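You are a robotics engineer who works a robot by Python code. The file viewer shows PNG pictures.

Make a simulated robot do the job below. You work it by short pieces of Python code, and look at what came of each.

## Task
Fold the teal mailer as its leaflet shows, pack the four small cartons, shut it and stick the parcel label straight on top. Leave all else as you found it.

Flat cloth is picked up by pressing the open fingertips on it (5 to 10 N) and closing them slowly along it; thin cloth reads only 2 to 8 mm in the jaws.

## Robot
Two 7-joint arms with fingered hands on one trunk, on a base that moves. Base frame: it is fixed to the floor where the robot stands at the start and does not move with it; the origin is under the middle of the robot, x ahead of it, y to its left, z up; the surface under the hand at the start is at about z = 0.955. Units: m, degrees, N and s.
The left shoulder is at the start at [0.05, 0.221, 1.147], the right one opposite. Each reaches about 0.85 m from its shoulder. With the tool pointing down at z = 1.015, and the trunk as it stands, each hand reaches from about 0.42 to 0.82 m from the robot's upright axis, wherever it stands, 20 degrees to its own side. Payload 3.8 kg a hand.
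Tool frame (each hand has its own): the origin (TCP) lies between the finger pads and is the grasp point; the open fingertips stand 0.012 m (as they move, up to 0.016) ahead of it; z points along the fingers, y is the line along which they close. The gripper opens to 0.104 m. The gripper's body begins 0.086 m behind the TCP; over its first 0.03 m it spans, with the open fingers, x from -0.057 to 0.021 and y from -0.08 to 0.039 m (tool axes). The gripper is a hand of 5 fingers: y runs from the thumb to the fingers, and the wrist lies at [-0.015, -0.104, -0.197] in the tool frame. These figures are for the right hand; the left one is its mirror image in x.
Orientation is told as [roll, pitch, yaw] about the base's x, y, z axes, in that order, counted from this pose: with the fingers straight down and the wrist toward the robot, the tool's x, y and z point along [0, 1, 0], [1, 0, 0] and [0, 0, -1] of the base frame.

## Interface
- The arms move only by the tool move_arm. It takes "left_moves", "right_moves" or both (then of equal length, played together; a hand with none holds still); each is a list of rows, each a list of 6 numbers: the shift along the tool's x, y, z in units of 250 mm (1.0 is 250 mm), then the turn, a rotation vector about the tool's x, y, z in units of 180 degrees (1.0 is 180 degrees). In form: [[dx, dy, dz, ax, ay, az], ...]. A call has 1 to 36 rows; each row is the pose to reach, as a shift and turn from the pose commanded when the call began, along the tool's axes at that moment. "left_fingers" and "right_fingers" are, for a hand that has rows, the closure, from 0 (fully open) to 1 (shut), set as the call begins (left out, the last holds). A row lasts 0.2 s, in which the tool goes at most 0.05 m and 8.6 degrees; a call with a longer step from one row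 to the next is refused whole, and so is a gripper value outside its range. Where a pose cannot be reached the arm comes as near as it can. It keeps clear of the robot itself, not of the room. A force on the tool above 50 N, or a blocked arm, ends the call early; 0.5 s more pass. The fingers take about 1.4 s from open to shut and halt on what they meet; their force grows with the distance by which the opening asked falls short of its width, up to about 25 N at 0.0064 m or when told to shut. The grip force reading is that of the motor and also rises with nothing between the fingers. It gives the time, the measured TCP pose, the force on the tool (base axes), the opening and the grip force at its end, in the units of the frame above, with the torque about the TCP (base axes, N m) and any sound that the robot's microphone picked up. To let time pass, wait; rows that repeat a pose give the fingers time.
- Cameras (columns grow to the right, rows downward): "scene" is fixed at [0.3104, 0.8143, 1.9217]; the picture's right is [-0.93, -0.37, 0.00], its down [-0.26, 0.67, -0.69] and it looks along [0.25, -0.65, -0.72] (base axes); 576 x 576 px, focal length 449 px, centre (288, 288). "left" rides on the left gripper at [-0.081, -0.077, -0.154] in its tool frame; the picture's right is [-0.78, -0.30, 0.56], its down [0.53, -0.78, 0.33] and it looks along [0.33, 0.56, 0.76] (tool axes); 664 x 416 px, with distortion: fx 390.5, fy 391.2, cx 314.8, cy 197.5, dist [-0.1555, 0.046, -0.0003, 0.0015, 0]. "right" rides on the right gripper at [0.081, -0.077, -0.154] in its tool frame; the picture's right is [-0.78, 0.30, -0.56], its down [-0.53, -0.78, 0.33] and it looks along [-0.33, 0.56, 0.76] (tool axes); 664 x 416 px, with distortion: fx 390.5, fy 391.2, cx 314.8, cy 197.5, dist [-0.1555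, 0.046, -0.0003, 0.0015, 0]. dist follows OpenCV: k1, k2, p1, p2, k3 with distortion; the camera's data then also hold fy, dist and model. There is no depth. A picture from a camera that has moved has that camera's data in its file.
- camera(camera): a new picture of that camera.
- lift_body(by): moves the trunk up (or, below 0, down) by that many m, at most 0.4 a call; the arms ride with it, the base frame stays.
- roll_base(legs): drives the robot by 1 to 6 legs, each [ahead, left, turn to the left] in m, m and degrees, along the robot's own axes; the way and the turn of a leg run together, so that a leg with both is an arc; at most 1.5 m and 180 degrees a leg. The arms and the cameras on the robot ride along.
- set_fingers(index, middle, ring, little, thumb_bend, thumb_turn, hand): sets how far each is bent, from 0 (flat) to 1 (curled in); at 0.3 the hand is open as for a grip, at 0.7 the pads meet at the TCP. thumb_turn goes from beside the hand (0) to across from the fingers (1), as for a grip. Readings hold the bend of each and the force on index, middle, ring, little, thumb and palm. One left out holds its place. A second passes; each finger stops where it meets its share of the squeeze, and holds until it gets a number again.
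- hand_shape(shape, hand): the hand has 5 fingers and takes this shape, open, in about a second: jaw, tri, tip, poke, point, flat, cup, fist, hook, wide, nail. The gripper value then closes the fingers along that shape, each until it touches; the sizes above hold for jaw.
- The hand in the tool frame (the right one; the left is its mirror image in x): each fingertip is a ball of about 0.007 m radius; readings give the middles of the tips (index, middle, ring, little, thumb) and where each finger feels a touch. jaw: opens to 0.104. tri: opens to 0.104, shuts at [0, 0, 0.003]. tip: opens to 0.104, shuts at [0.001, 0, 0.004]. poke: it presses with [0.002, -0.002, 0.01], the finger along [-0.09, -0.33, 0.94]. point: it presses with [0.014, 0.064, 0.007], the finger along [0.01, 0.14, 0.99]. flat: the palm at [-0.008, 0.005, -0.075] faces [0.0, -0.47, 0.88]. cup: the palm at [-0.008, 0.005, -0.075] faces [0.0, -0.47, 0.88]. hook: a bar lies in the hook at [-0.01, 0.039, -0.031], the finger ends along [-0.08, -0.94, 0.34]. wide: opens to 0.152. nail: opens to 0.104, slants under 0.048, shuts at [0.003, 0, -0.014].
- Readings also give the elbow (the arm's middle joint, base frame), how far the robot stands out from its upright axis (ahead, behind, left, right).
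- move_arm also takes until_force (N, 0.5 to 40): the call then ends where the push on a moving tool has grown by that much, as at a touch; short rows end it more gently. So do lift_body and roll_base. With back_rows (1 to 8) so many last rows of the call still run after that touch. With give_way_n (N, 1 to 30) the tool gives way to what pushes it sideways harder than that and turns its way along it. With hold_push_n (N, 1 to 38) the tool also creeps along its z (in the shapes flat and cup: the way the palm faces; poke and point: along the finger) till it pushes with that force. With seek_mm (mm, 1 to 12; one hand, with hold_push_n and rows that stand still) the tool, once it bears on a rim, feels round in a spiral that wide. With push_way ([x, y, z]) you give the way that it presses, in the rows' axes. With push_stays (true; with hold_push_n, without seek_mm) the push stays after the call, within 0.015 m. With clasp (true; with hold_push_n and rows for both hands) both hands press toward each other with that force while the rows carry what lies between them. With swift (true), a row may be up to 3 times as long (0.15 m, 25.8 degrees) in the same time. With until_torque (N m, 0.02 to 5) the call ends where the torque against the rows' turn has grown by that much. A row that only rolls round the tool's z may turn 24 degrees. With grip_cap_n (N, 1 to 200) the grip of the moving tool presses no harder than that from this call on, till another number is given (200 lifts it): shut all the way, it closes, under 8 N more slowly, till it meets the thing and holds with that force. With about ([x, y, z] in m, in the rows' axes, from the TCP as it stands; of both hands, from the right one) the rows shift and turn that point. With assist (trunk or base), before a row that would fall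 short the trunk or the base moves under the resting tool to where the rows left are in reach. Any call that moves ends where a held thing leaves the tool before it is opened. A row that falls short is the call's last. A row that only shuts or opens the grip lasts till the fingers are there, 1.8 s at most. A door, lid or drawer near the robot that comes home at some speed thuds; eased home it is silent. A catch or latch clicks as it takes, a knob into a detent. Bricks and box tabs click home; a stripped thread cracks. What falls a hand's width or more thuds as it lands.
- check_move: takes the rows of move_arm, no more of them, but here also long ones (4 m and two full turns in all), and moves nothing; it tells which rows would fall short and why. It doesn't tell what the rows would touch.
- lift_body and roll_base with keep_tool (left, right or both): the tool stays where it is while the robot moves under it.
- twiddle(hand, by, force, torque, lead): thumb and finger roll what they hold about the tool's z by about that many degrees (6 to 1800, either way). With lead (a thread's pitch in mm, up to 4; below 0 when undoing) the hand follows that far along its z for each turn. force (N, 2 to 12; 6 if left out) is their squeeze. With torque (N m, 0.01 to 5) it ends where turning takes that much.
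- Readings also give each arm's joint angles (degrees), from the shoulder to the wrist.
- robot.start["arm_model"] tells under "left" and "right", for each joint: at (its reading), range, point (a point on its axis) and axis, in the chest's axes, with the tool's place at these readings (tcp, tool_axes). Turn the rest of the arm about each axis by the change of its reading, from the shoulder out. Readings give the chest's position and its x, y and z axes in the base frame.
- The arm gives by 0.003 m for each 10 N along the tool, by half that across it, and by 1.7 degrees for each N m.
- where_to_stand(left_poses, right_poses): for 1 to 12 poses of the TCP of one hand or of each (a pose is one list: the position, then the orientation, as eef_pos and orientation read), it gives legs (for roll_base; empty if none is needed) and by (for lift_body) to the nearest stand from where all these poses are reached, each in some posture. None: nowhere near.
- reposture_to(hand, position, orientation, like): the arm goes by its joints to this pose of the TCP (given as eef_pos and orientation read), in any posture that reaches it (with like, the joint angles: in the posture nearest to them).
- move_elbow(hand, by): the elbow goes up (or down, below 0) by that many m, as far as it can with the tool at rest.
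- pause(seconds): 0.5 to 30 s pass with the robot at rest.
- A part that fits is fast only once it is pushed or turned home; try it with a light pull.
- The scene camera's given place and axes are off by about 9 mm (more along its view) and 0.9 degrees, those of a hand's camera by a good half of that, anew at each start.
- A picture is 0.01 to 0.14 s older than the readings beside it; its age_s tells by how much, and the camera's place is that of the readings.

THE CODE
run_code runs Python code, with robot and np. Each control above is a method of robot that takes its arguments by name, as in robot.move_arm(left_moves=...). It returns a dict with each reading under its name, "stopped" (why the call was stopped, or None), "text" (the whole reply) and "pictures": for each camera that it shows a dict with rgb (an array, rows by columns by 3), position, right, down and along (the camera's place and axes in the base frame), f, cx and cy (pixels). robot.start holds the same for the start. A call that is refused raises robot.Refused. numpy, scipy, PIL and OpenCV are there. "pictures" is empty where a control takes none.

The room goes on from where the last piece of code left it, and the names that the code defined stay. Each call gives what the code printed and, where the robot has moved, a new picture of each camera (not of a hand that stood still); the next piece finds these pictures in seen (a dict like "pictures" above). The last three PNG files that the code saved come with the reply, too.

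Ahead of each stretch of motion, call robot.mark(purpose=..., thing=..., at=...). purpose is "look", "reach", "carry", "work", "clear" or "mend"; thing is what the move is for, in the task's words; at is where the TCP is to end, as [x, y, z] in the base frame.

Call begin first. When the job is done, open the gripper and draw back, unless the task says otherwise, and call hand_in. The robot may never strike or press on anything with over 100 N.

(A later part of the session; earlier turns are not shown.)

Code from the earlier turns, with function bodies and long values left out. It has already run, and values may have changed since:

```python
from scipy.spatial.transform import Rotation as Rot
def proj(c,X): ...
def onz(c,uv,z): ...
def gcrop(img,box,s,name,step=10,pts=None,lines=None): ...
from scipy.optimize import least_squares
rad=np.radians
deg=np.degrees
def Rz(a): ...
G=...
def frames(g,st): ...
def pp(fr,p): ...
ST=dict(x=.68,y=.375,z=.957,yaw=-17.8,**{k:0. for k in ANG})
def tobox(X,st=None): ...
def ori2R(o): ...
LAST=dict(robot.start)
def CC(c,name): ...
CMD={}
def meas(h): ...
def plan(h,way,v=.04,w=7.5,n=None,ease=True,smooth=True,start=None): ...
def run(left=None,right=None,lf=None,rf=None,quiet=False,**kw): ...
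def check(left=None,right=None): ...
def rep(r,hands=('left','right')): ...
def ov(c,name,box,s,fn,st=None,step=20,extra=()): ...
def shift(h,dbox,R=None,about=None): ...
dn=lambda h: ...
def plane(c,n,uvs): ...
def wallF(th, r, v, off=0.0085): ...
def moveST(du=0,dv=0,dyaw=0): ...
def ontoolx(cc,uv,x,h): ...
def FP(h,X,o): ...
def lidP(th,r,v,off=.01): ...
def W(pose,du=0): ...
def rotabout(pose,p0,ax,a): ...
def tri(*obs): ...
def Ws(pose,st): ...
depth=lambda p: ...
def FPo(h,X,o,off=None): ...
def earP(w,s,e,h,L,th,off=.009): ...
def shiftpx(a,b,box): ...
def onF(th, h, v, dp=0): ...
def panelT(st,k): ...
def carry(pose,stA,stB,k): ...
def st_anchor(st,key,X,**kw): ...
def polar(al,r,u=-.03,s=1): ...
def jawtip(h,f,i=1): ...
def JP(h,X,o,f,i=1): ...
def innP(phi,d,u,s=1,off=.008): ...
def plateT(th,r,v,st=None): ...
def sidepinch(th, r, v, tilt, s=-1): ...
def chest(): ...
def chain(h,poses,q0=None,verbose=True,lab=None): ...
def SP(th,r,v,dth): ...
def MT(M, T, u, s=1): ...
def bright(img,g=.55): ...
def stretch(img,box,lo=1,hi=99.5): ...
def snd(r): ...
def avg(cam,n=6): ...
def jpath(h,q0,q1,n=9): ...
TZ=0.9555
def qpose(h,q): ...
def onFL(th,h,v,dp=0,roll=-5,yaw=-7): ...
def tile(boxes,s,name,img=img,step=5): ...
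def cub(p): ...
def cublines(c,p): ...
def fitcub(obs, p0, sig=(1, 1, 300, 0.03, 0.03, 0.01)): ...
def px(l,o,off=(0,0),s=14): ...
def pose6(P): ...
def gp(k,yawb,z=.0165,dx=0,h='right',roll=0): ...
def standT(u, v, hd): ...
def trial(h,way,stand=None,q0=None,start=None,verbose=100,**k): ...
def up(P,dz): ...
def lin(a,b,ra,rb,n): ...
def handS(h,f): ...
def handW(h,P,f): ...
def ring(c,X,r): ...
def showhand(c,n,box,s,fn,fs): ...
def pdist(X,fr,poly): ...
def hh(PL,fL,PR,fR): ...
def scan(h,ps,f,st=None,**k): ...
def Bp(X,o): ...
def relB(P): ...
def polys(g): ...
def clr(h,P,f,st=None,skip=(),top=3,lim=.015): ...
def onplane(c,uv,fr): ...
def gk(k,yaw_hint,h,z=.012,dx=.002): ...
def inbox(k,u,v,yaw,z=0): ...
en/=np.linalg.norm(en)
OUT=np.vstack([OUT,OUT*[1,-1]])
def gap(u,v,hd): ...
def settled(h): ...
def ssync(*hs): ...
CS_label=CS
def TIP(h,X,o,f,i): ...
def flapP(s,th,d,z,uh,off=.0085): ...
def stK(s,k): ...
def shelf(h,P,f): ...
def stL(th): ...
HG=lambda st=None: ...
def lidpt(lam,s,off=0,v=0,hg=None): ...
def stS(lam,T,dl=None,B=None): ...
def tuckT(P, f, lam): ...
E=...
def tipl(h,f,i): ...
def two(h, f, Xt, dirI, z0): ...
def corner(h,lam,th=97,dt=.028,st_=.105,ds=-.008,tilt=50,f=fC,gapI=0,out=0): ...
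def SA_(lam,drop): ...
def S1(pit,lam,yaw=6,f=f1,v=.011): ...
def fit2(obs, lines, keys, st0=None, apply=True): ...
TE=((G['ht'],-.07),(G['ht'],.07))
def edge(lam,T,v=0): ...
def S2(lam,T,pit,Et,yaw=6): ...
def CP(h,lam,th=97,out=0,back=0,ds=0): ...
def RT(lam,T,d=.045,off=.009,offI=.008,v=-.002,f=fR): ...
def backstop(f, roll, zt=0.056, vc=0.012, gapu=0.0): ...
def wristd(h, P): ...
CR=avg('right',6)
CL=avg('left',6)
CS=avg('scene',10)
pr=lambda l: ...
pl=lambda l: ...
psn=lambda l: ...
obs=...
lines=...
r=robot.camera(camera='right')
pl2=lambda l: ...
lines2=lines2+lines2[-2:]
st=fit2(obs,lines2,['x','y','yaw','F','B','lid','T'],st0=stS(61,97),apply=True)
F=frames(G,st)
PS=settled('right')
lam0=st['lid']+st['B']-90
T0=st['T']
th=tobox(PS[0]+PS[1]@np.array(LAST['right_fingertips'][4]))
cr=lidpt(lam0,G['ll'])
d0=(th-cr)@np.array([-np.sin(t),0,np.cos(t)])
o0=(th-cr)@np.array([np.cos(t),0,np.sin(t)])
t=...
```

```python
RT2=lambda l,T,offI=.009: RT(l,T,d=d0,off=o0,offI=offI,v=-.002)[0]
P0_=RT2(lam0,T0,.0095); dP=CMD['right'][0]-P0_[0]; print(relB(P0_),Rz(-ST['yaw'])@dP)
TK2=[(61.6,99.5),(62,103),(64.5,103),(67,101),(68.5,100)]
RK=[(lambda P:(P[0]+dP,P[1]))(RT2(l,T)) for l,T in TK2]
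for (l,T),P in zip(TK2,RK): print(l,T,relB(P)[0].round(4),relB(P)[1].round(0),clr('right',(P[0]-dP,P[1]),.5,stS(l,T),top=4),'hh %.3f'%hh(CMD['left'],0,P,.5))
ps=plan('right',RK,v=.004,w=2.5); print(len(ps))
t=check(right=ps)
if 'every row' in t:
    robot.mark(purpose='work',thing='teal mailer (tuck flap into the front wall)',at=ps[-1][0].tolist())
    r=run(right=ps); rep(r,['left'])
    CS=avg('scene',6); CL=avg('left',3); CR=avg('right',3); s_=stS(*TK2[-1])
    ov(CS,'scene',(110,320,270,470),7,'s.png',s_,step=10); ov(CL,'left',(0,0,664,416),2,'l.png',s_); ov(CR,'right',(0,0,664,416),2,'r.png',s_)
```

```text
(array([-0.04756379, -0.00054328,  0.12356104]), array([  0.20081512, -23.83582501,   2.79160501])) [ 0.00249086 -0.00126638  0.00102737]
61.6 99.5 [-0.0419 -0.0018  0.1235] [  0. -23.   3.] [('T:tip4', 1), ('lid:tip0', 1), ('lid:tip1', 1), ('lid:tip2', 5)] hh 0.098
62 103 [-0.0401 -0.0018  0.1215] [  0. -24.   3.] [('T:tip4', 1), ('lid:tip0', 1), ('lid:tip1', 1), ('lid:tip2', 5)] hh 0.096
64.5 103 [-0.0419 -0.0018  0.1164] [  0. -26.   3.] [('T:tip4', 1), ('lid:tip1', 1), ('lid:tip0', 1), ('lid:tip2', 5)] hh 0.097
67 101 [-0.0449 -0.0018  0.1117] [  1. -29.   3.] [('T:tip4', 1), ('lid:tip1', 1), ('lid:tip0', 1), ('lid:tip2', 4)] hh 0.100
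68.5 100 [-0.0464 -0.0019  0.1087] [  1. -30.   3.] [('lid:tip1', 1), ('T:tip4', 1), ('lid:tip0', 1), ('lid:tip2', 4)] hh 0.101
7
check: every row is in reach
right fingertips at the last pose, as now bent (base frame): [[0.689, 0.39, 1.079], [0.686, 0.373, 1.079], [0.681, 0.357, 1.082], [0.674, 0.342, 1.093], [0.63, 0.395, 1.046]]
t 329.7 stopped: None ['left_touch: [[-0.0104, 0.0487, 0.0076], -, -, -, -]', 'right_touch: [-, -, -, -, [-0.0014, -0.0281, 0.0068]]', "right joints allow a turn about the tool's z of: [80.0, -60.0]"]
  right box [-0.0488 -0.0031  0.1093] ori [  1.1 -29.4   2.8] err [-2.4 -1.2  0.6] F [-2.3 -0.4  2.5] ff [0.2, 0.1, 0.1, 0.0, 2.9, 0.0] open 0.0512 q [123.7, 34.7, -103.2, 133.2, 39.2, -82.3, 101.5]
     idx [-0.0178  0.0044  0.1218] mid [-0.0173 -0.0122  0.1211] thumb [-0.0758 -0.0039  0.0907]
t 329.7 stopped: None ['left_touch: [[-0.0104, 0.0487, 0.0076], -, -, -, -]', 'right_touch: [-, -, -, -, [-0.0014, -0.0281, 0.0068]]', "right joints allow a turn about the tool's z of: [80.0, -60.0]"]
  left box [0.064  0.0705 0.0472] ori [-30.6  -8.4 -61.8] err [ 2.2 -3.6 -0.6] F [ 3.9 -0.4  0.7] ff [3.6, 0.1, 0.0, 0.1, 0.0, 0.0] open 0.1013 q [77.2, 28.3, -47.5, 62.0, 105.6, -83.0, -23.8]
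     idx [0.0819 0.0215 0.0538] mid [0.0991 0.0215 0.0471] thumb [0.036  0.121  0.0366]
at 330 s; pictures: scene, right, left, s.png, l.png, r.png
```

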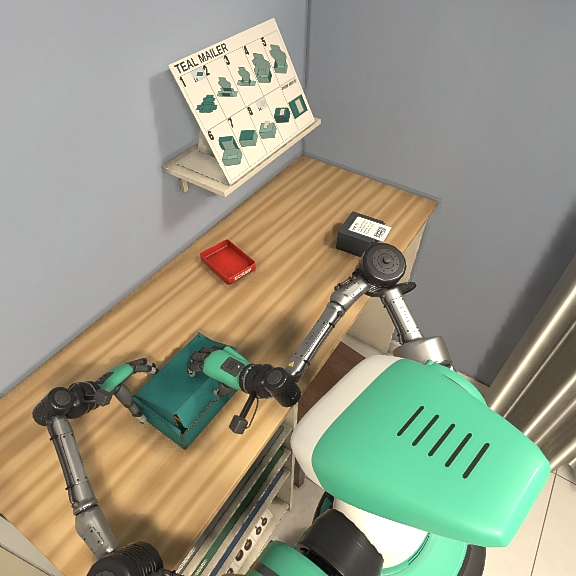

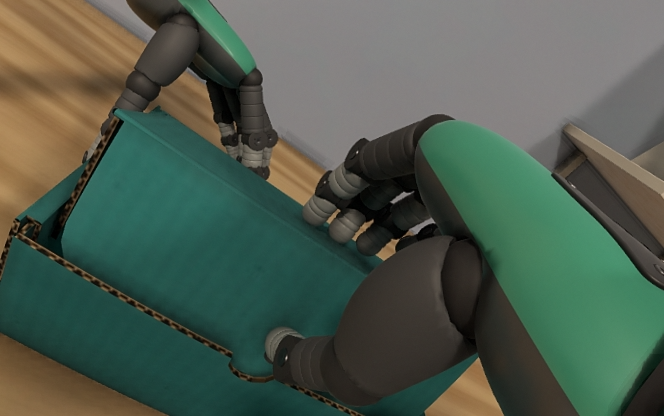

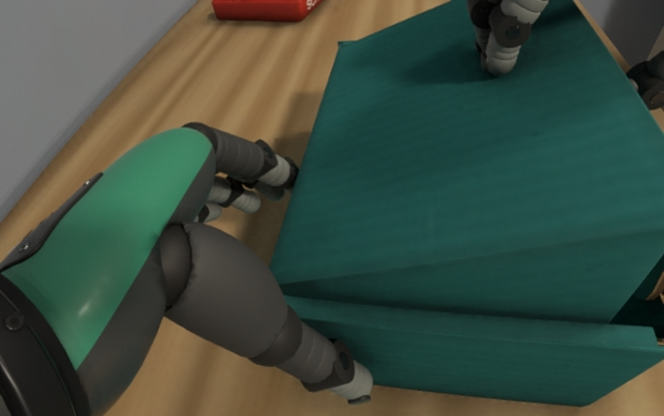

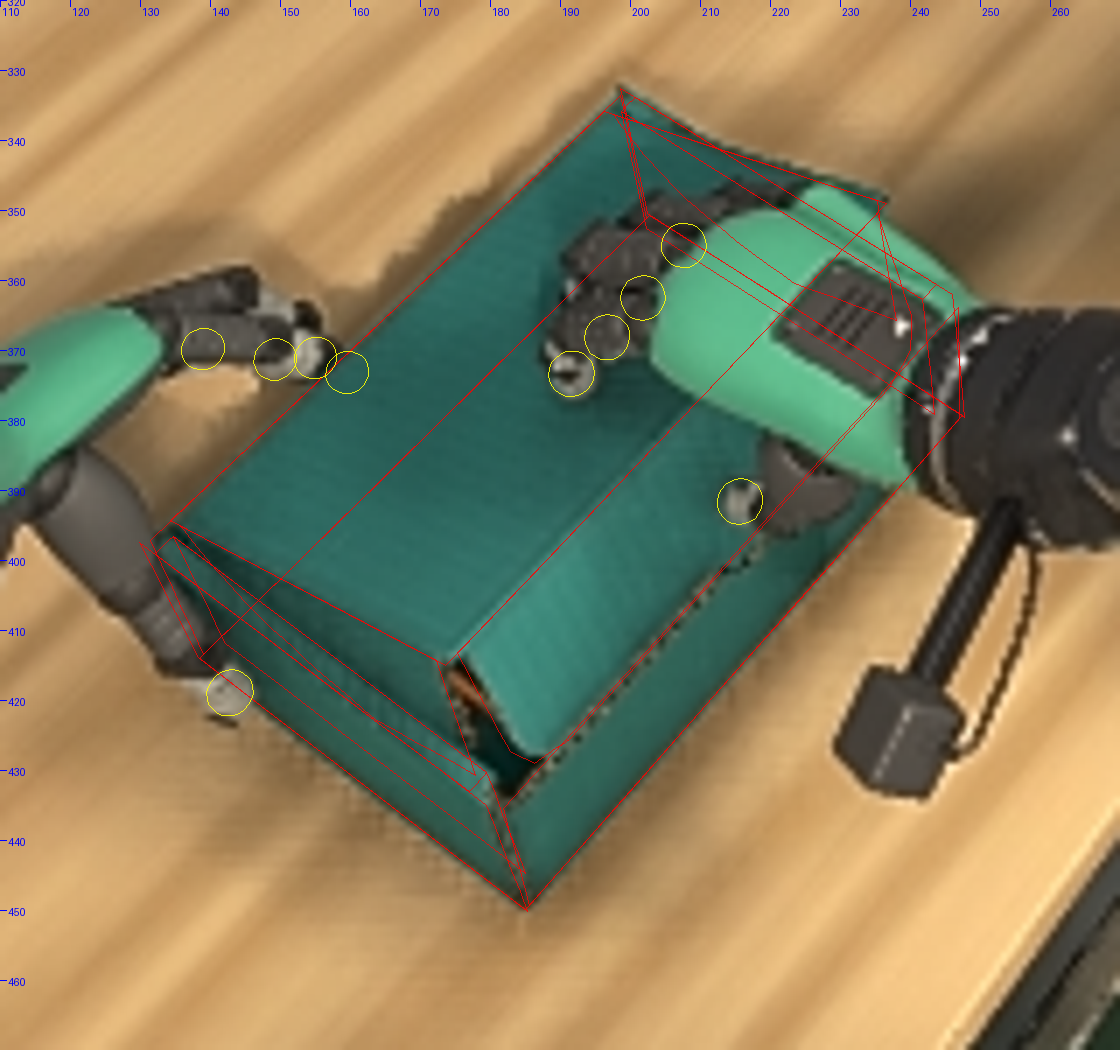

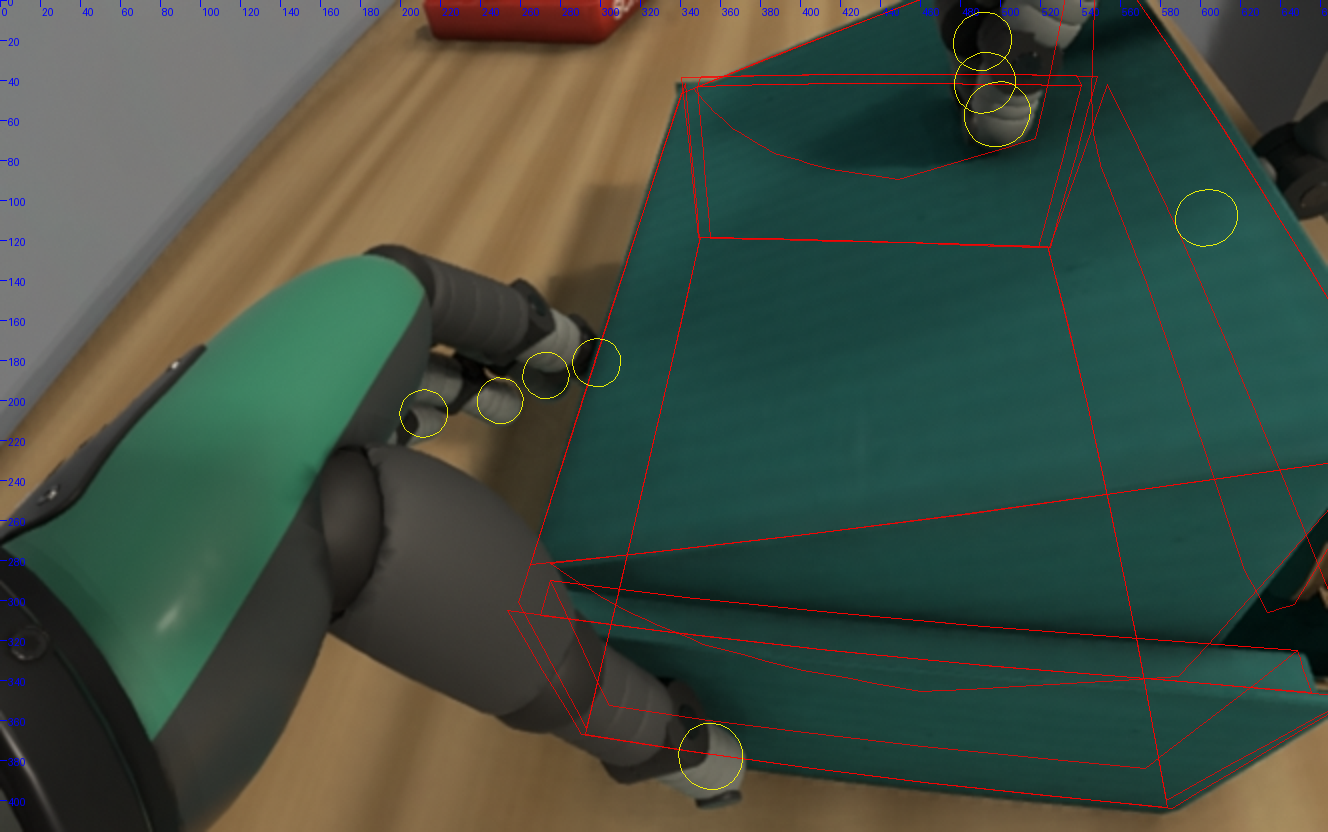

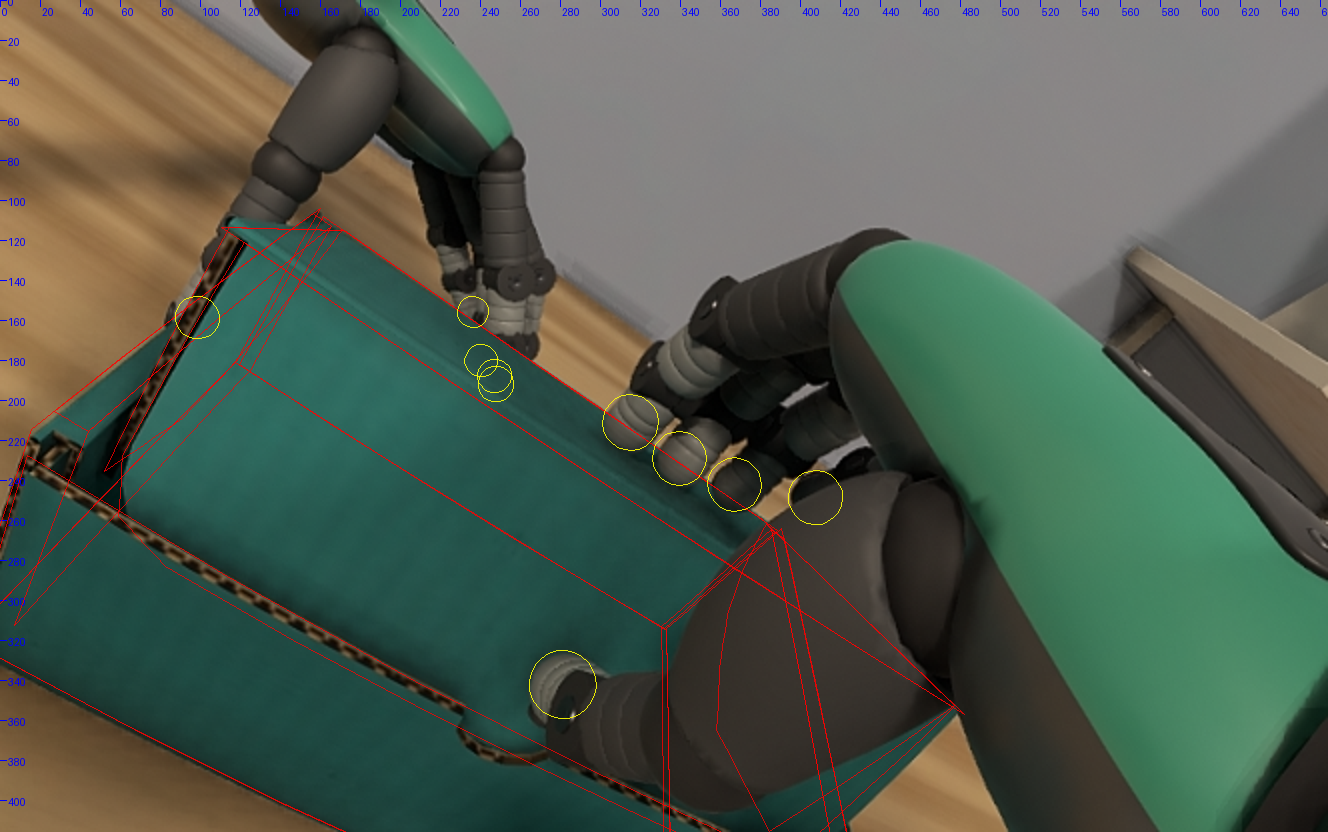

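```python
def RP(lam,s,pitch,off=.0085,v=-.004):
    R=ori2R((1,pitch,3)); m=R@(tipl('right',.5,0)+tipl('right',.5,1))/2
    return W((lidpt(lam,s,off,v)-m,R))
seq=[(69.5,.100,-26),(72,.103,-19),(77,.106,-12),(84,.107,-8),(89,.107,-6),(93.5,.107,-5)]
RK=[RP(*a) for a in seq]
for a,P in zip(seq,RK): print(a,relB(P)[0].round(4),clr('right',P,.5,stS(min(a[0],92),90),top=5),'hh %.3f'%hh(CMD['left'],0,P,.5))
ps=plan('right',RK,v=.005,w=3.5,ease=False); print(len(ps))
t=check(right=ps)
if 'every row' in t:
    robot.mark(purpose='work',thing='teal mailer (press the lid shut)',at=ps[-1][0].tolist())
    r=run(right=ps,until_force=8); rep(r,['left'])
    CS=avg('scene',6); CL=avg('left',3); CR=avg('right',3); s_=stS(90,88)
    ov(CS,'scene',(110,320,270,470),7,'s.png',s_,step=10); ov(CL,'left',(0,0,664,416),2,'l.png',s_); ov(CR,'right',(0,0,664,416),2,'r.png',s_)
```

```text
(69.5, 0.1, -26) [-0.0482 -0.0032  0.1069] [('T:tip4', -5), ('lid:tip1', 0), ('lid:tip0', 1), ('T:th', 2), ('lid:tip2', 4)] hh 0.101
(72, 0.103, -19) [-0.0539 -0.0033  0.1078] [('lid:tip1', 0), ('lid:tip0', 1), ('lid:tip2', 4), ('T:tip4', 5), ('lid:f1', 8)] hh 0.104
(77, 0.106, -12) [-0.0606 -0.0033  0.104 ] [('lid:tip1', 0), ('lid:tip0', 1), ('lid:tip2', 4), ('lid:f1', 9), ('lid:f0', 9)] hh 0.107
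(84, 0.107, -8) [-0.0649 -0.0033  0.0938] [('lid:tip1', 0), ('lid:tip0', 1), ('lid:tip2', 4), ('lid:f1', 9), ('lid:f0', 9)] hh 0.108
(89, 0.107, -6) [-0.0662 -0.0033  0.0857] [('lid:tip1', 0), ('lid:tip0', 1), ('lid:tip2', 4), ('lid:f1', 9), ('lid:f0', 9)] hh 0.106
(93.5, 0.107, -5) [-0.0667 -0.0033  0.0779] [('lid:tip1', -3), ('lid:tip0', -2), ('lid:tip2', 1), ('lid:f1', 6), ('lid:f0', 6)] hh 0.105
11
check: every row is in reach
right fingertips at the last pose, as now bent (base frame): [[0.671, 0.393, 1.034], [0.668, 0.376, 1.034], [0.665, 0.36, 1.037], [0.663, 0.344, 1.049], [0.606, 0.399, 1.029]]
t 332.3 stopped: None ['right_touch: [-, [-0.0113, 0.0306, 0.011], -, -, -]', "right joints allow a turn about the tool's z of: [130.0, -230.0]"]
  right box [-0.0656 -0.004   0.0817] ori [ 0.9 -5.3  3.1] err [ 1.1 -0.7  3.9] F [ 1.1 -0.3  6.8] ff [0.1, 7.6, 0.0, 0.1, 0.0, 0.0] open 0.0512 q [121.7, 34.3, -97.4, 122.6, 67.3, -78.5, 86.2]
     idx [-0.0323  0.0037  0.0803] mid [-0.0331 -0.0129  0.0812] thumb [-0.0995 -0.006   0.0757]
t 332.3 stopped: None ['right_touch: [-, [-0.0113, 0.0306, 0.011], -, -, -]', "right joints allow a turn about the tool's z of: [130.0, -230.0]"]
  left box [0.0622 0.072  0.0459] ori [-30.5  -8.3 -62.2] err [ 0.4 -2.  -1.9] F [ 0.  -0.1  0.6] ff [0.1, 0.0, 0.0, 0.0, 0.0, 0.0] open 0.1039 q [77.2, 28.3, -47.5, 62.0, 105.7, -83.2, -24.0]
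     idx [0.0837 0.017  0.0547] mid [0.097  0.0228 0.0458] thumb [0.0345 0.1227 0.0354]
at 332 s; pictures: scene, right, s.png, l.png, r.png
```

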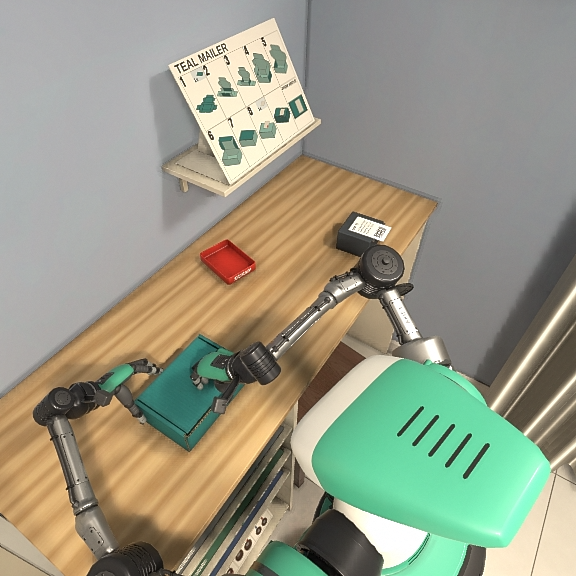

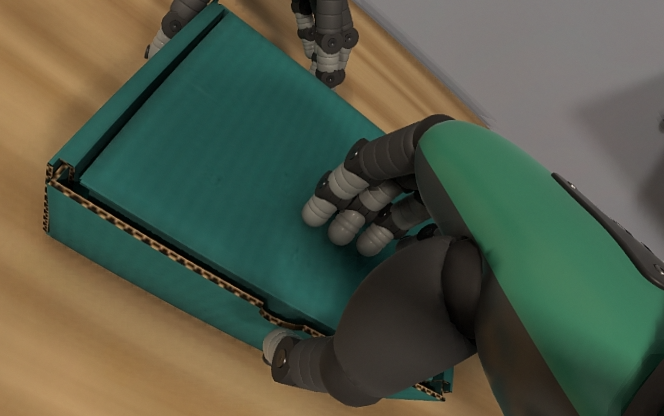

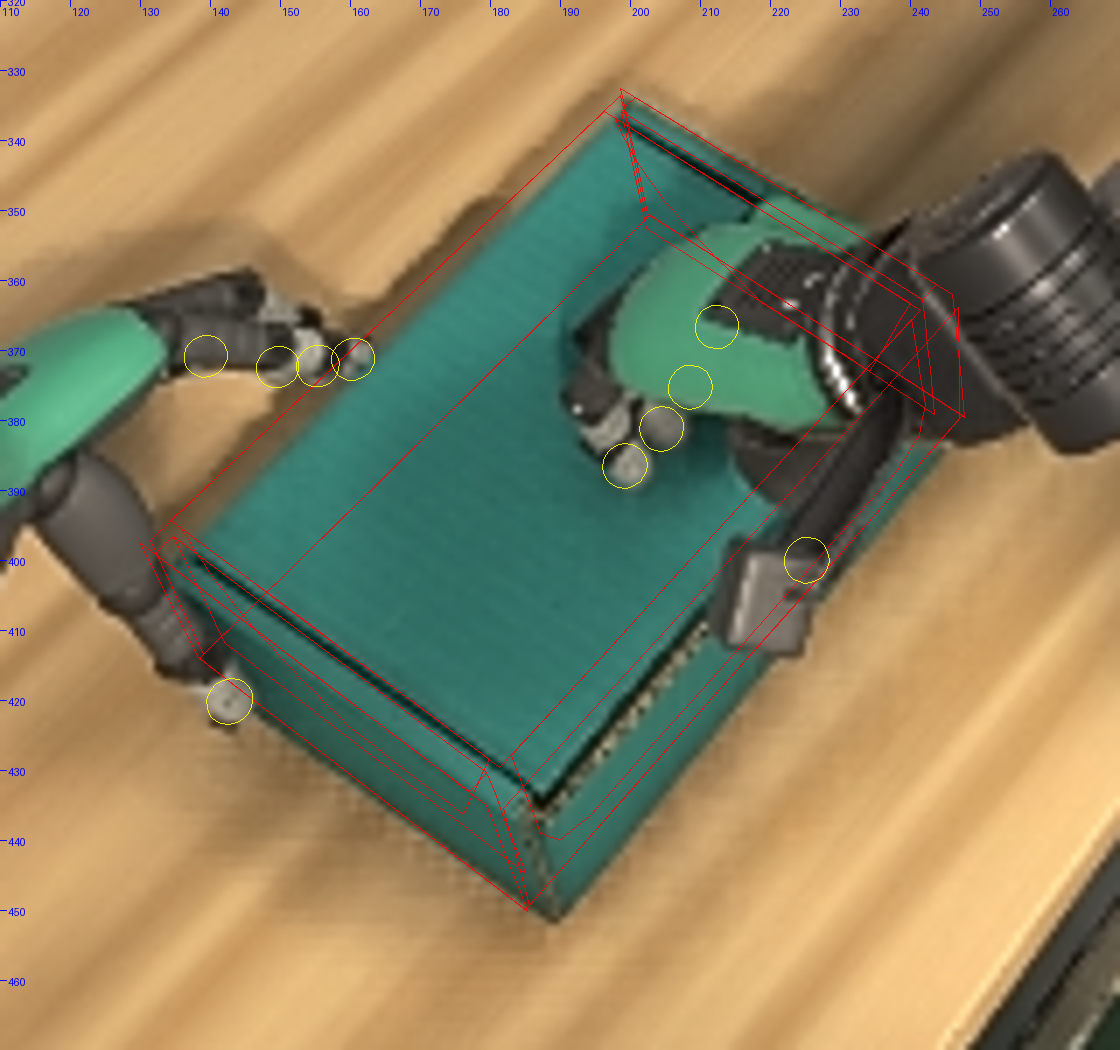

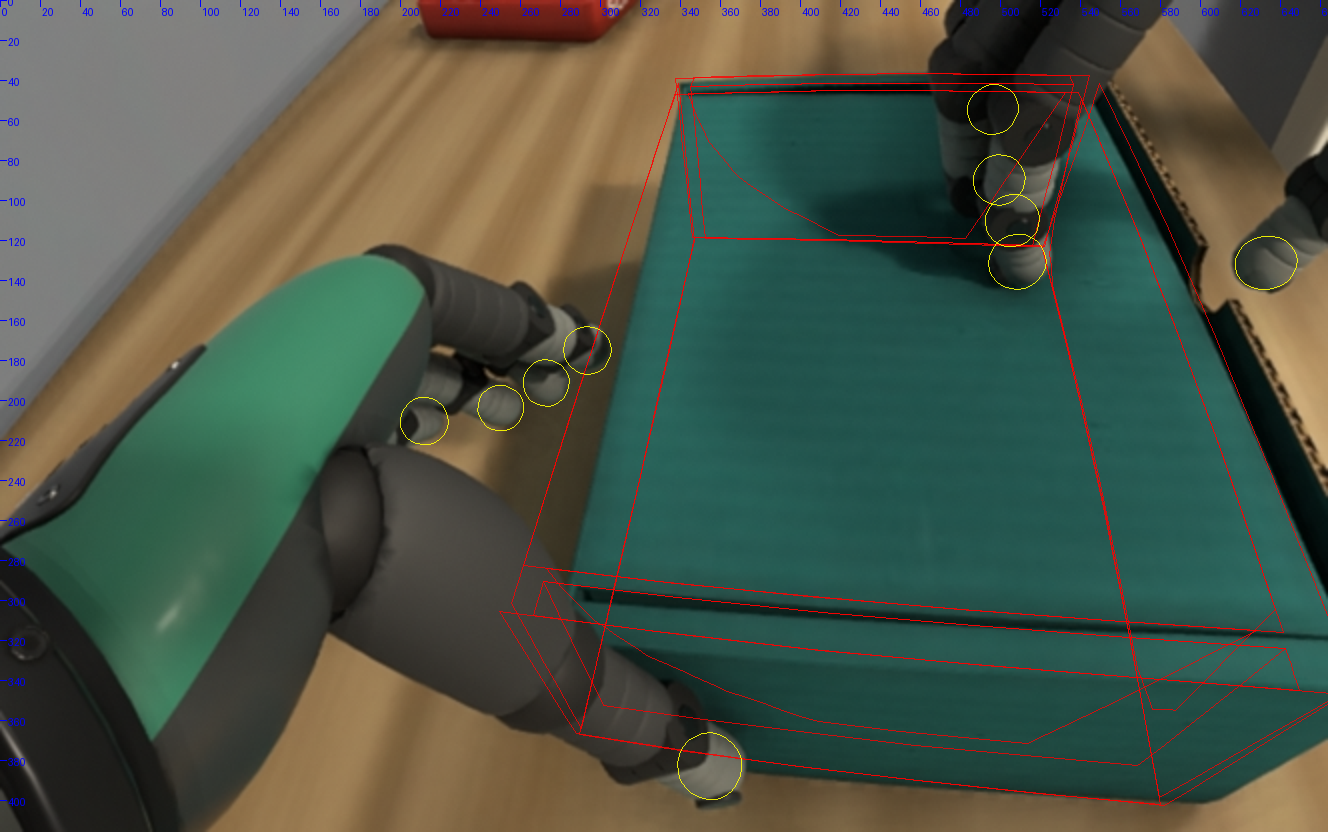

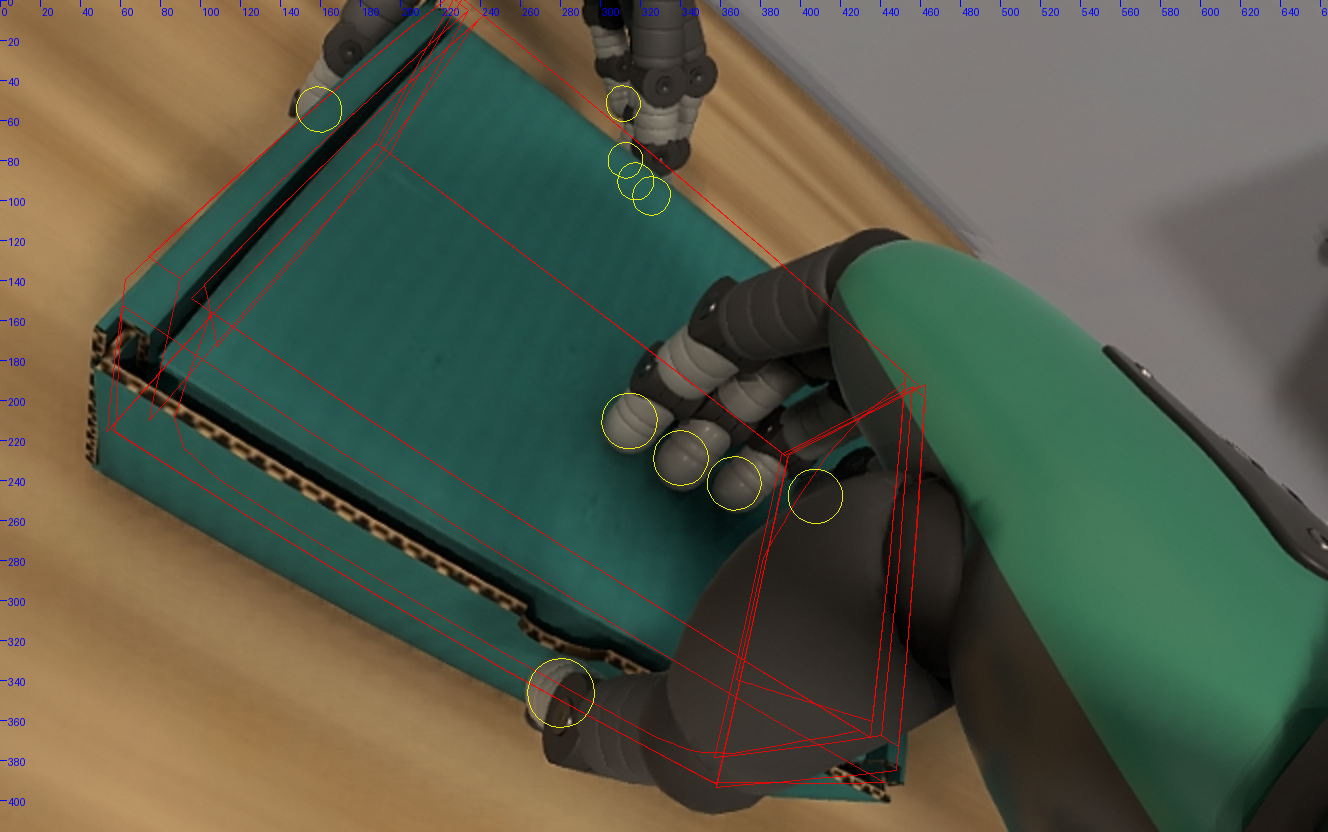

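```python
CSl=avg('scene',16)
gcrop(CSl['rgb'],(325,200,405,265),14,'s.png',step=10)
gcrop(CSl['rgb'],(245,75,320,150),14,'s2.png',step=10)
gcrop(CS_label['rgb'],(325,200,405,265),14,'s3.png',step=10)
```

```text
at 332 s; pictures: s.png, s2.png, s3.png
```

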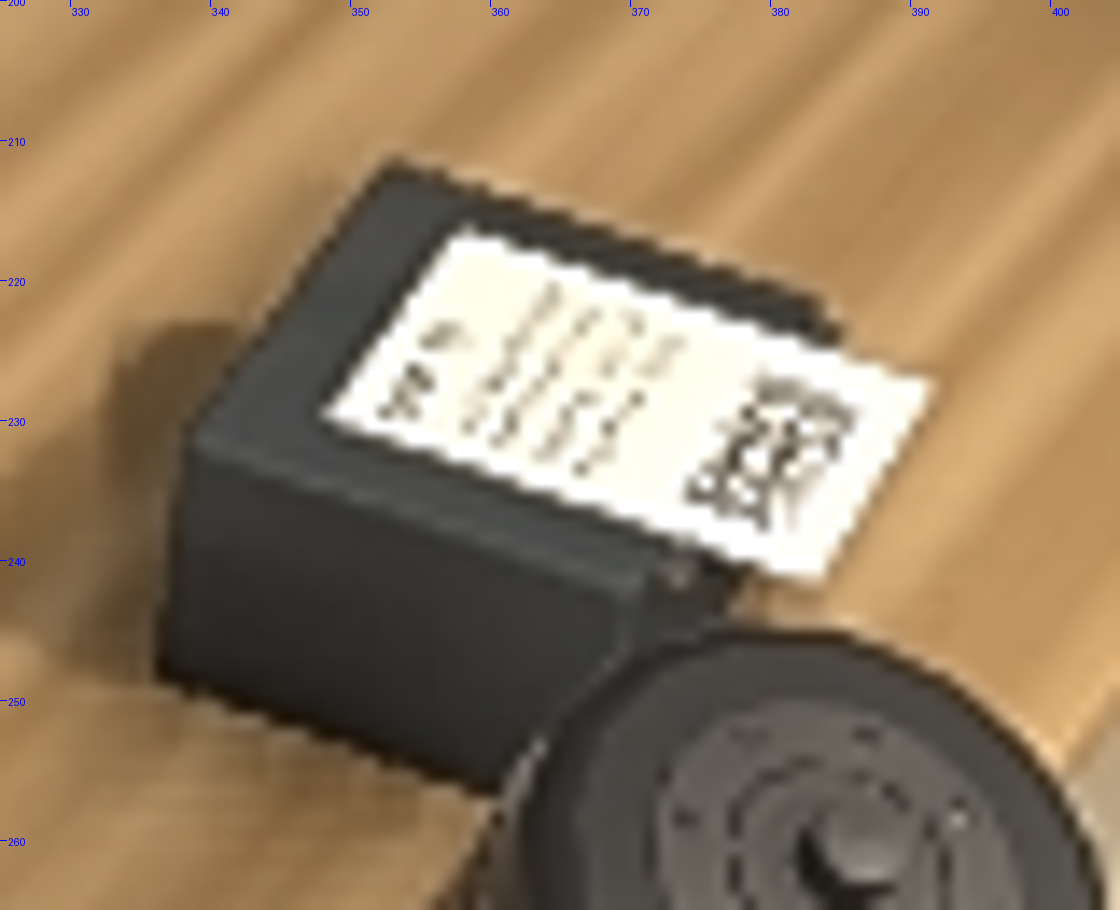

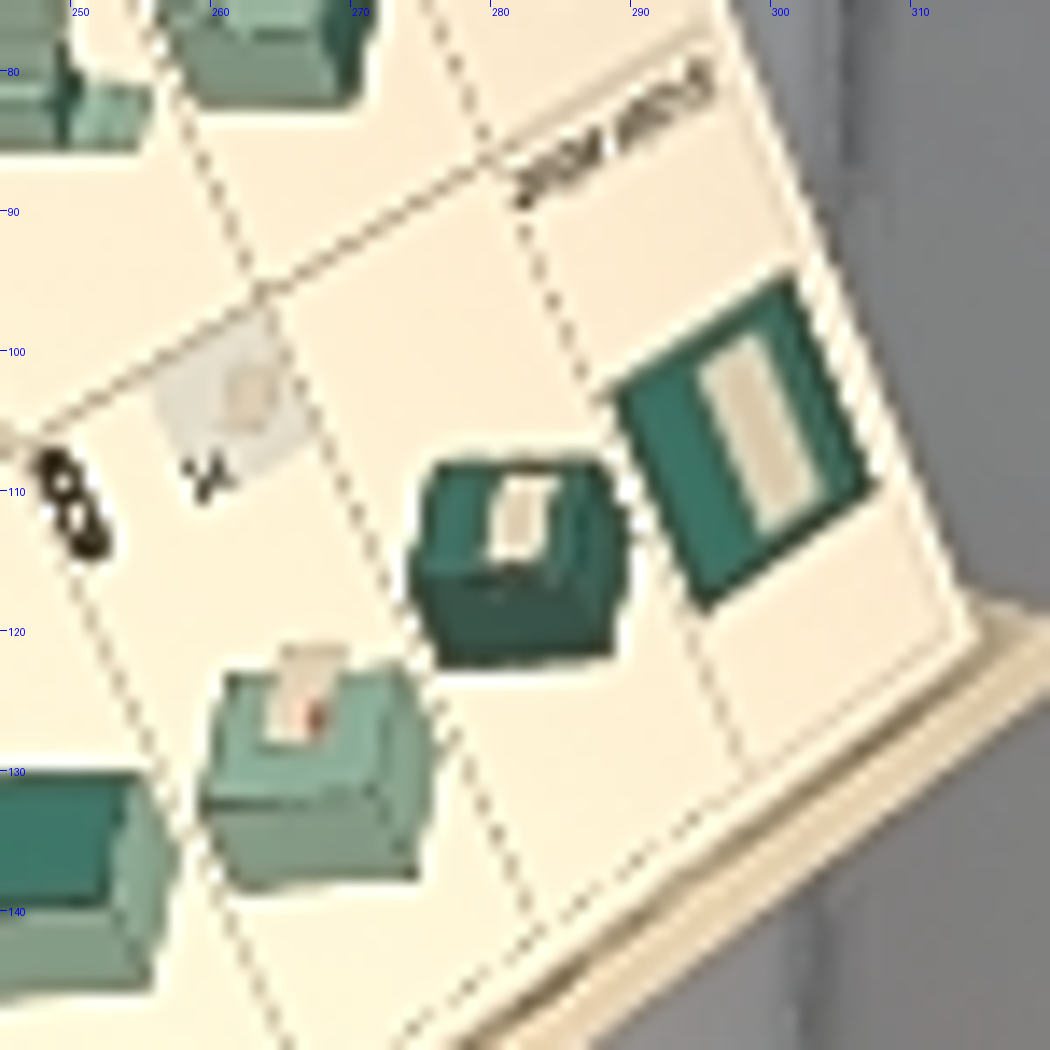

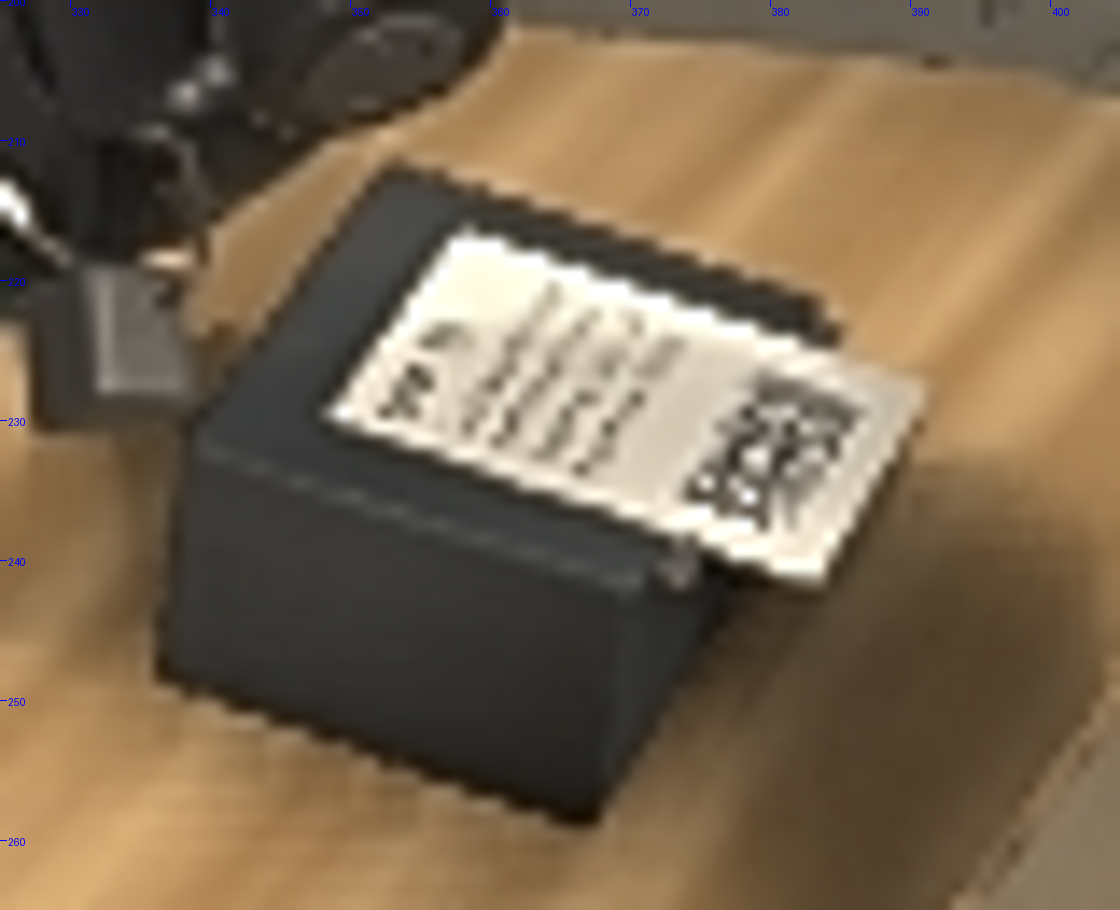

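```python
cs=CC(CS_label,'scene'); pq=lambda l:np.array(px(l,(325,200),s=14))
bot=pq([(158,680),(594,830)]); top=pq([(186,444),(395,155),(636,585),(822,300)])
def dres(p):
    x,y,yaw,L,Wd,H=p; R=Rz(yaw); c=np.array([x,y,TZ])
    P=lambda a,b,z:c+R@np.array([a*L/2,b*Wd/2,z])
    return (proj(cs,[P(1,1,0),P(-1,1,0),P(1,1,H),P(1,-1,H),P(-1,1,H),P(-1,-1,H)])-np.vstack([bot,top])).ravel()
s=least_squares(dres,[.48,-.35,0,.11,.1,.08],x_scale=[.01,.01,5,.01,.01,.01]); print(s.x.round(4),s.fun.round(2)); DISP=s.x
print('sd',np.sqrt(np.diag(np.linalg.inv(s.jac.T@s.jac))).round(4)*.4)
lab=pq([(322,414),(465,226),(934,383),(824,588)])
for dz in (0,.003):
    X=onz(cs,lab,TZ+DISP[5]+dz); print(X.round(4)); c=X.mean(0); e=(X[0]+X[1]-X[2]-X[3])/2; w_=(X[0]+X[3]-X[1]-X[2])/2
    print('centre',c.round(4),'len',np.linalg.norm(e).round(4),'yaw',deg(np.arctan2(e[1],e[0])).round(1),'wid',np.linalg.norm(w_).round(4),deg(np.arctan2(w_[1],w_[0])).round(1))
    print(((X-[DISP[0],DISP[1],0])@Rz(DISP[2])).round(4))
print('bar',((onz(cs,pq([(678,574),(838,330)]),TZ+DISP[5]-.003)-[DISP[0],DISP[1],0])@Rz(DISP[2])).round(4))
# table corners
print(onz(cs,np.array([[302,154.5],[437,202]]),TZ).round(3))
print(E,en, OUT.round(3).tolist()); print(LAST['stands out'],LAST['trunk travel left (down, up)'])
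```

```text
[ 0.4873 -0.3136 -6.8     0.1066  0.1181  0.0712] [ 0.11 -0.11 -0.22  0.08  0.2  -0.35 -0.22  0.18  0.08  0.47  0.05 -0.3 ]
sd [0.0006  0.00172 0.48216 0.00108 0.00204 0.00156]
[[ 0.522  -0.2811  1.0267]
 [ 0.5104 -0.3598  1.0267]
 [ 0.3968 -0.3444  1.0267]
 [ 0.4037 -0.2653  1.0267]]
centre [ 0.4582 -0.3127  1.0267] len 0.117 yaw -7.6 wid 0.0794 83.3
[[ 0.0307  0.0364  1.0267]
 [ 0.0284 -0.0431  1.0267]
 [-0.0862 -0.0413  1.0267]
 [-0.0886  0.038   1.0267]]
[[ 0.5213 -0.2774  1.0297]
 [ 0.5097 -0.3558  1.0297]
 [ 0.3965 -0.3405  1.0297]
 [ 0.4034 -0.2617  1.0297]]
centre [ 0.4577 -0.3089  1.0297] len 0.1166 yaw -7.6 wid 0.0791 83.3
[[ 0.0295  0.0399  1.0297]
 [ 0.0273 -0.0393  1.0297]
 [-0.087  -0.0375  1.0297]
 [-0.0894  0.0416  1.0297]]
bar [[-0.0582  0.0456  1.0237]
 [-0.0598 -0.0527  1.0237]]
[[ 0.851 -0.765  0.956]
 [ 0.282 -0.644  0.955]]
[0.70670518 0.38747639 1.21334096] [0.99195495 0.12659141] [[0.196, 0.212], [0.148, 0.266], [0.227, 0.144], [0.153, 0.262], [0.235, 0.0], [0.196, -0.212], [0.148, -0.266], [0.227, -0.144], [0.153, -0.262], [0.235, -0.0]]
[0.673, 0.357, 0.418, 0.415] [-0.223, 0.234]
at 332 s; pictures: none, as the robot has not moved
```

```python
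LY=-7.2; LZ=1.028; LN=np.array([0.400,-0.303,LZ])   # near-end centre
def LP(d,pitch,yaw=0,roll=0):
    return (LN+Rz(LY)@np.array(d,float), Rz(LY+yaw)@Rot.from_euler('x',roll,degrees=True).as_matrix()@ori2R((0,pitch,0)))
for f in (.5,.75,1.):
    S,N=handS('right',f); print(f,[(n,*(s*1000).round().astype(int).tolist()) for n,s in zip(N,S) if n in('th','tip4','tip0','tip1','cam','wrist','palm','arm')][:40])
print(sorted(set(N)))
print(robot.start['arm_model']['right'])
```

```text
0.5 [('tip0', 6, 33, 4, 7), ('tip1', -11, 33, 4, 7), ('th', 0, -35, -105, 19), ('th', 1, -38, -87, 18), ('th', 1, -40, -68, 17), ('th', 2, -43, -50, 16), ('th', 2, -42, -41, 11), ('th', 1, -40, -33, 11), ('th', 1, -38, -24, 10), ('th', 1, -37, -15, 9), ('th', 0, -36, -6, 8), ('tip4', 0, -34, 2, 8), ('palm', 7, 17, -78, 17), ('palm', 5, -1, -91, 18), ('palm', 2, -19, -104, 20), ('palm', -1, -37, -117, 21), ('palm', -3, -55, -130, 22), ('palm', -17, 17, -78, 17), ('palm', -16, -1, -91, 18), ('palm', -16, -19, -104, 20), ('palm', -16, -37, -117, 21), ('palm', -15, -55, -130, 22), ('palm', -41, 17, -78, 17), ('palm', -38, -1, -91, 18), ('palm', -34, -19, -104, 20), ('palm', -30, -37, -117, 21), ('palm', -27, -55, -130, 22), ('wrist', -15, -60, -140, 36), ('wrist', -15, -75, -159, 37), ('wrist', -15, -89, -178, 39), ('wrist', -15, -104, -197, 40), ('cam', 20, -90, -175, 8), ('cam', 37, -90, -174, 8), ('cam', 54, -89, -172, 8), ('cam', 71, -88, -170, 8), ('cam', 88, -88, -169, 8), ('cam', 85, -84, -163, 21)]
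0.75 [('tip0', 6, 20, 4, 7), ('tip1', -11, 20, 4, 7), ('th', 0, -35, -105, 19), ('th', 1, -36, -87, 18), ('th', 1, -37, -68, 17), ('th', 2, -38, -50, 16), ('th', 2, -36, -41, 11), ('th', 1, -33, -33, 11), ('th', 1, -30, -24, 10), ('th', 1, -27, -15, 9), ('th', 0, -24, -6, 8), ('tip4', 0, -21, 2, 8), ('palm', 7, 17, -78, 17), ('palm', 5, -1, -91, 18), ('palm', 2, -19, -104, 20), ('palm', -1, -37, -117, 21), ('palm', -3, -55, -130, 22), ('palm', -17, 17, -78, 17), ('palm', -16, -1, -91, 18), ('palm', -16, -19, -104, 20), ('palm', -16, -37, -117, 21), ('palm', -15, -55, -130, 22), ('palm', -41, 17, -78, 17), ('palm', -38, -1, -91, 18), ('palm', -34, -19, -104, 20), ('palm', -30, -37, -117, 21), ('palm', -27, -55, -130, 22), ('wrist', -15, -60, -140, 36), ('wrist', -15, -75, -159, 37), ('wrist', -15, -89, -178, 39), ('wrist', -15, -104, -197, 40), ('cam', 20, -90, -175, 8), ('cam', 37, -90, -174, 8), ('cam', 54, -89, -172, 8), ('cam', 71, -88, -170, 8), ('cam', 88, -88, -169, 8), ('cam', 85, -84, -163, 21)]
1.0 [('tip0', 6, 7, 4, 7), ('tip1', -11, 7, 4, 7), ('th', 0, -35, -105, 19), ('th', 1, -35, -87, 18), ('th', 1, -34, -68, 17), ('th', 2, -34, -50, 16), ('th', 2, -30, -41, 11), ('th', 1, -25, -33, 11), ('th', 1, -21, -24, 10), ('th', 1, -17, -15, 9), ('th', 0, -12, -6, 8), ('tip4', 0, -8, 2, 8), ('palm', 7, 17, -78, 17), ('palm', 5, -1, -91, 18), ('palm', 2, -19, -104, 20), ('palm', -1, -37, -117, 21), ('palm', -3, -55, -130, 22), ('palm', -17, 17, -78, 17), ('palm', -16, -1, -91, 18), ('palm', -16, -19, -104, 20), ('palm', -16, -37, -117, 21), ('palm', -15, -55, -130, 22), ('palm', -41, 17, -78, 17), ('palm', -38, -1, -91, 18), ('palm', -34, -19, -104, 20), ('palm', -30, -37, -117, 21), ('palm', -27, -55, -130, 22), ('wrist', -15, -60, -140, 36), ('wrist', -15, -75, -159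, 37), ('wrist', -15, -89, -178, 39), ('wrist', -15, -104, -197, 40), ('cam', 20, -90, -175, 8), ('cam', 37, -90, -174, 8), ('cam', 54, -89, -172, 8), ('cam', 71, -88, -170, 8), ('cam', 88, -88, -169, 8), ('cam', 85, -84, -163, 21)]
['cam', 'f0', 'f1', 'f2', 'f3', 'palm', 'th', 'tip0', 'tip1', 'tip2', 'tip3', 'tip4', 'wrist']
{'at': [87.73, 47.87, -41.13, 118.92, -112.73, 111.78, -126.67], 'range': [[-66.0, 170.0], [-23.0, 147.0], [-147.0, 147.0], [2.0, 144.0], [-164.0, 164.0], [-115.0, 115.0], [-172.0, 172.0]], 'point': [[0.0397, -0.1521, 0.0002], [0.0397, -0.2211, 0.0002], [0.0984, -0.2861, -0.0021], [0.2507, -0.4246, 0.0142], [0.289, -0.3593, 0.0927], [0.3176, -0.1932, 0.2387], [0.3566, -0.1932, 0.1999]], 'axis': [[0.0, -1.0, 0.0], [-0.0394, 0.0, -0.9992], [0.6703, -0.7416, -0.0265], [-0.5322, -0.5053, 0.6793], [0.1285, 0.7448, 0.6548], [-0.5662, 0.5972, -0.5682], [0.7084, 0.0, -0.7058]], 'slides': [False, False, False, False, False, False, False], 'tcp': [0.4488, -0.1782, 0.0582], 'tool_axes': [[-0.0001, 1.0, 0.0], [0.99, 0.0001, 0.141], [0.141, 0.0, -0.99]]}
at 332 s; pictures: none, as the robot has not moved
```

```python
# refit box pose first
pr=lambda l:px(l,(0,0),s=2); psn=lambda l:px(l,(110,320),s=7)
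obs=[('right',CR,dict(zip(['topFL','baseFL','nL','nR','topFR'],pr([(103,366),(97,468),(523,607),(610,657),(888,797)])))),
     ('scene',CS,dict(zip(['baseFL','topFL','topBR'],psn([(556,920),(535,810),(624,98)])))),
     ('left',CL,dict(zip(['baseFL','nL','nR','topFR','topBR'],pr([(1212,800),(1232,305),(1203,245),(1107,85),(681,84)]))))]
st=fit2(obs,[],['x','y','yaw','F','B'],st0=stS(92,88),apply=True); ST['lid']=182-ST['B']
def standW(x,y,hd):
    x0,y0,h0=LAST['robot x, y, heading']; R=Rz(h0-hd); return lambda P:(R@(P[0]-np.array([x,y,0]))+np.array([x0,y0,0]),R@P[1])
def simway(h,poses,q0=None,verbose=0):
    return chain(h,poses,q0=q0,verbose=verbose)
PG=LP([.010,0,0],-84); PA=LP([-.06,0,.012],-80)
PBX=Bp([-.046,-.015,.110],(0,-72,0)); PBA=Bp([-.07,-.04,.17],(0,-72,0))
for stand in [(0.2036,0.5323,-17),(0.15,0.40,-17),(0.12,0.30,-17),(0.10,0.22,-12),(0.05,0.25,-12),(0.05,0.1,-8)]:
    T=standW(*stand)
    P1=shift('right',[-.01,-.02,.09],R=Rz(ST['yaw'])@ori2R((0,-20,0)))
    ps=plan('right',[P1,T(LP([-.10,.12,.10],-62)),T(PA),T(PG)],v=.04,w=7)
    w,qs=chain('right',ps,verbose=0); print(stand,'label',round(w,3),qs[-1].round(0))
    ps=plan('right',[T(LP([-.02,.03,.09],-76)),T(PBA),T(PBX)],start=T(PG),v=.04,w=7)
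    w,q2=chain('right',ps,q0=qs[-1],verbose=0); print('    box',round(w,3),q2[-1].round(0))
```

```text
fit rms 0.96 {'x': '0.6974+-0.0008', 'y': '0.3819+-0.0004', 'yaw': '-11.6+-0.2', 'F': '86.4+-0.6', 'B': '88.7+-1.2'}
(0.2036, 0.5323, -17) label 0.072 [ 170.  125. -132.   59.  164.  -57. -101.]
    box 0.08 [  31.   30.  -59.  136.  119.   65. -110.]
(0.15, 0.4, -17) label 0.083 [ 170.  141. -135.   83.  164.  -51. -107.]
    box 0.092 [  35.    1.  -65.  112.  109.   66. -115.]
(0.12, 0.3, -17) label 0.099 [ 163.  147. -139.  102.  164.  -40. -111.]
    box 0.108 [  44.  -15.  -73.   90.  108.   73. -108.]
(0.1, 0.22, -12) label 0.128 [ 149.  147. -134.  117.  164.  -31. -109.]
    box 0.171 [ 72. -23. -90.  71. 135.  92. -93.]
(0.05, 0.25, -12) label 0.105 [ 162.  147. -141.  109.  164.  -30. -114.]
    box 0.058 [ 58. -23. -72.  66. 115.  75. -97.]
(0.05, 0.1, -8) label 0.166 [ 143.  147. -141.  138.  164.   -7. -115.]
    box 0.183 [ 83. -23. -98.  55. 149.  91. -90.]
at 332 s; pictures: none, as the robot has not moved
```

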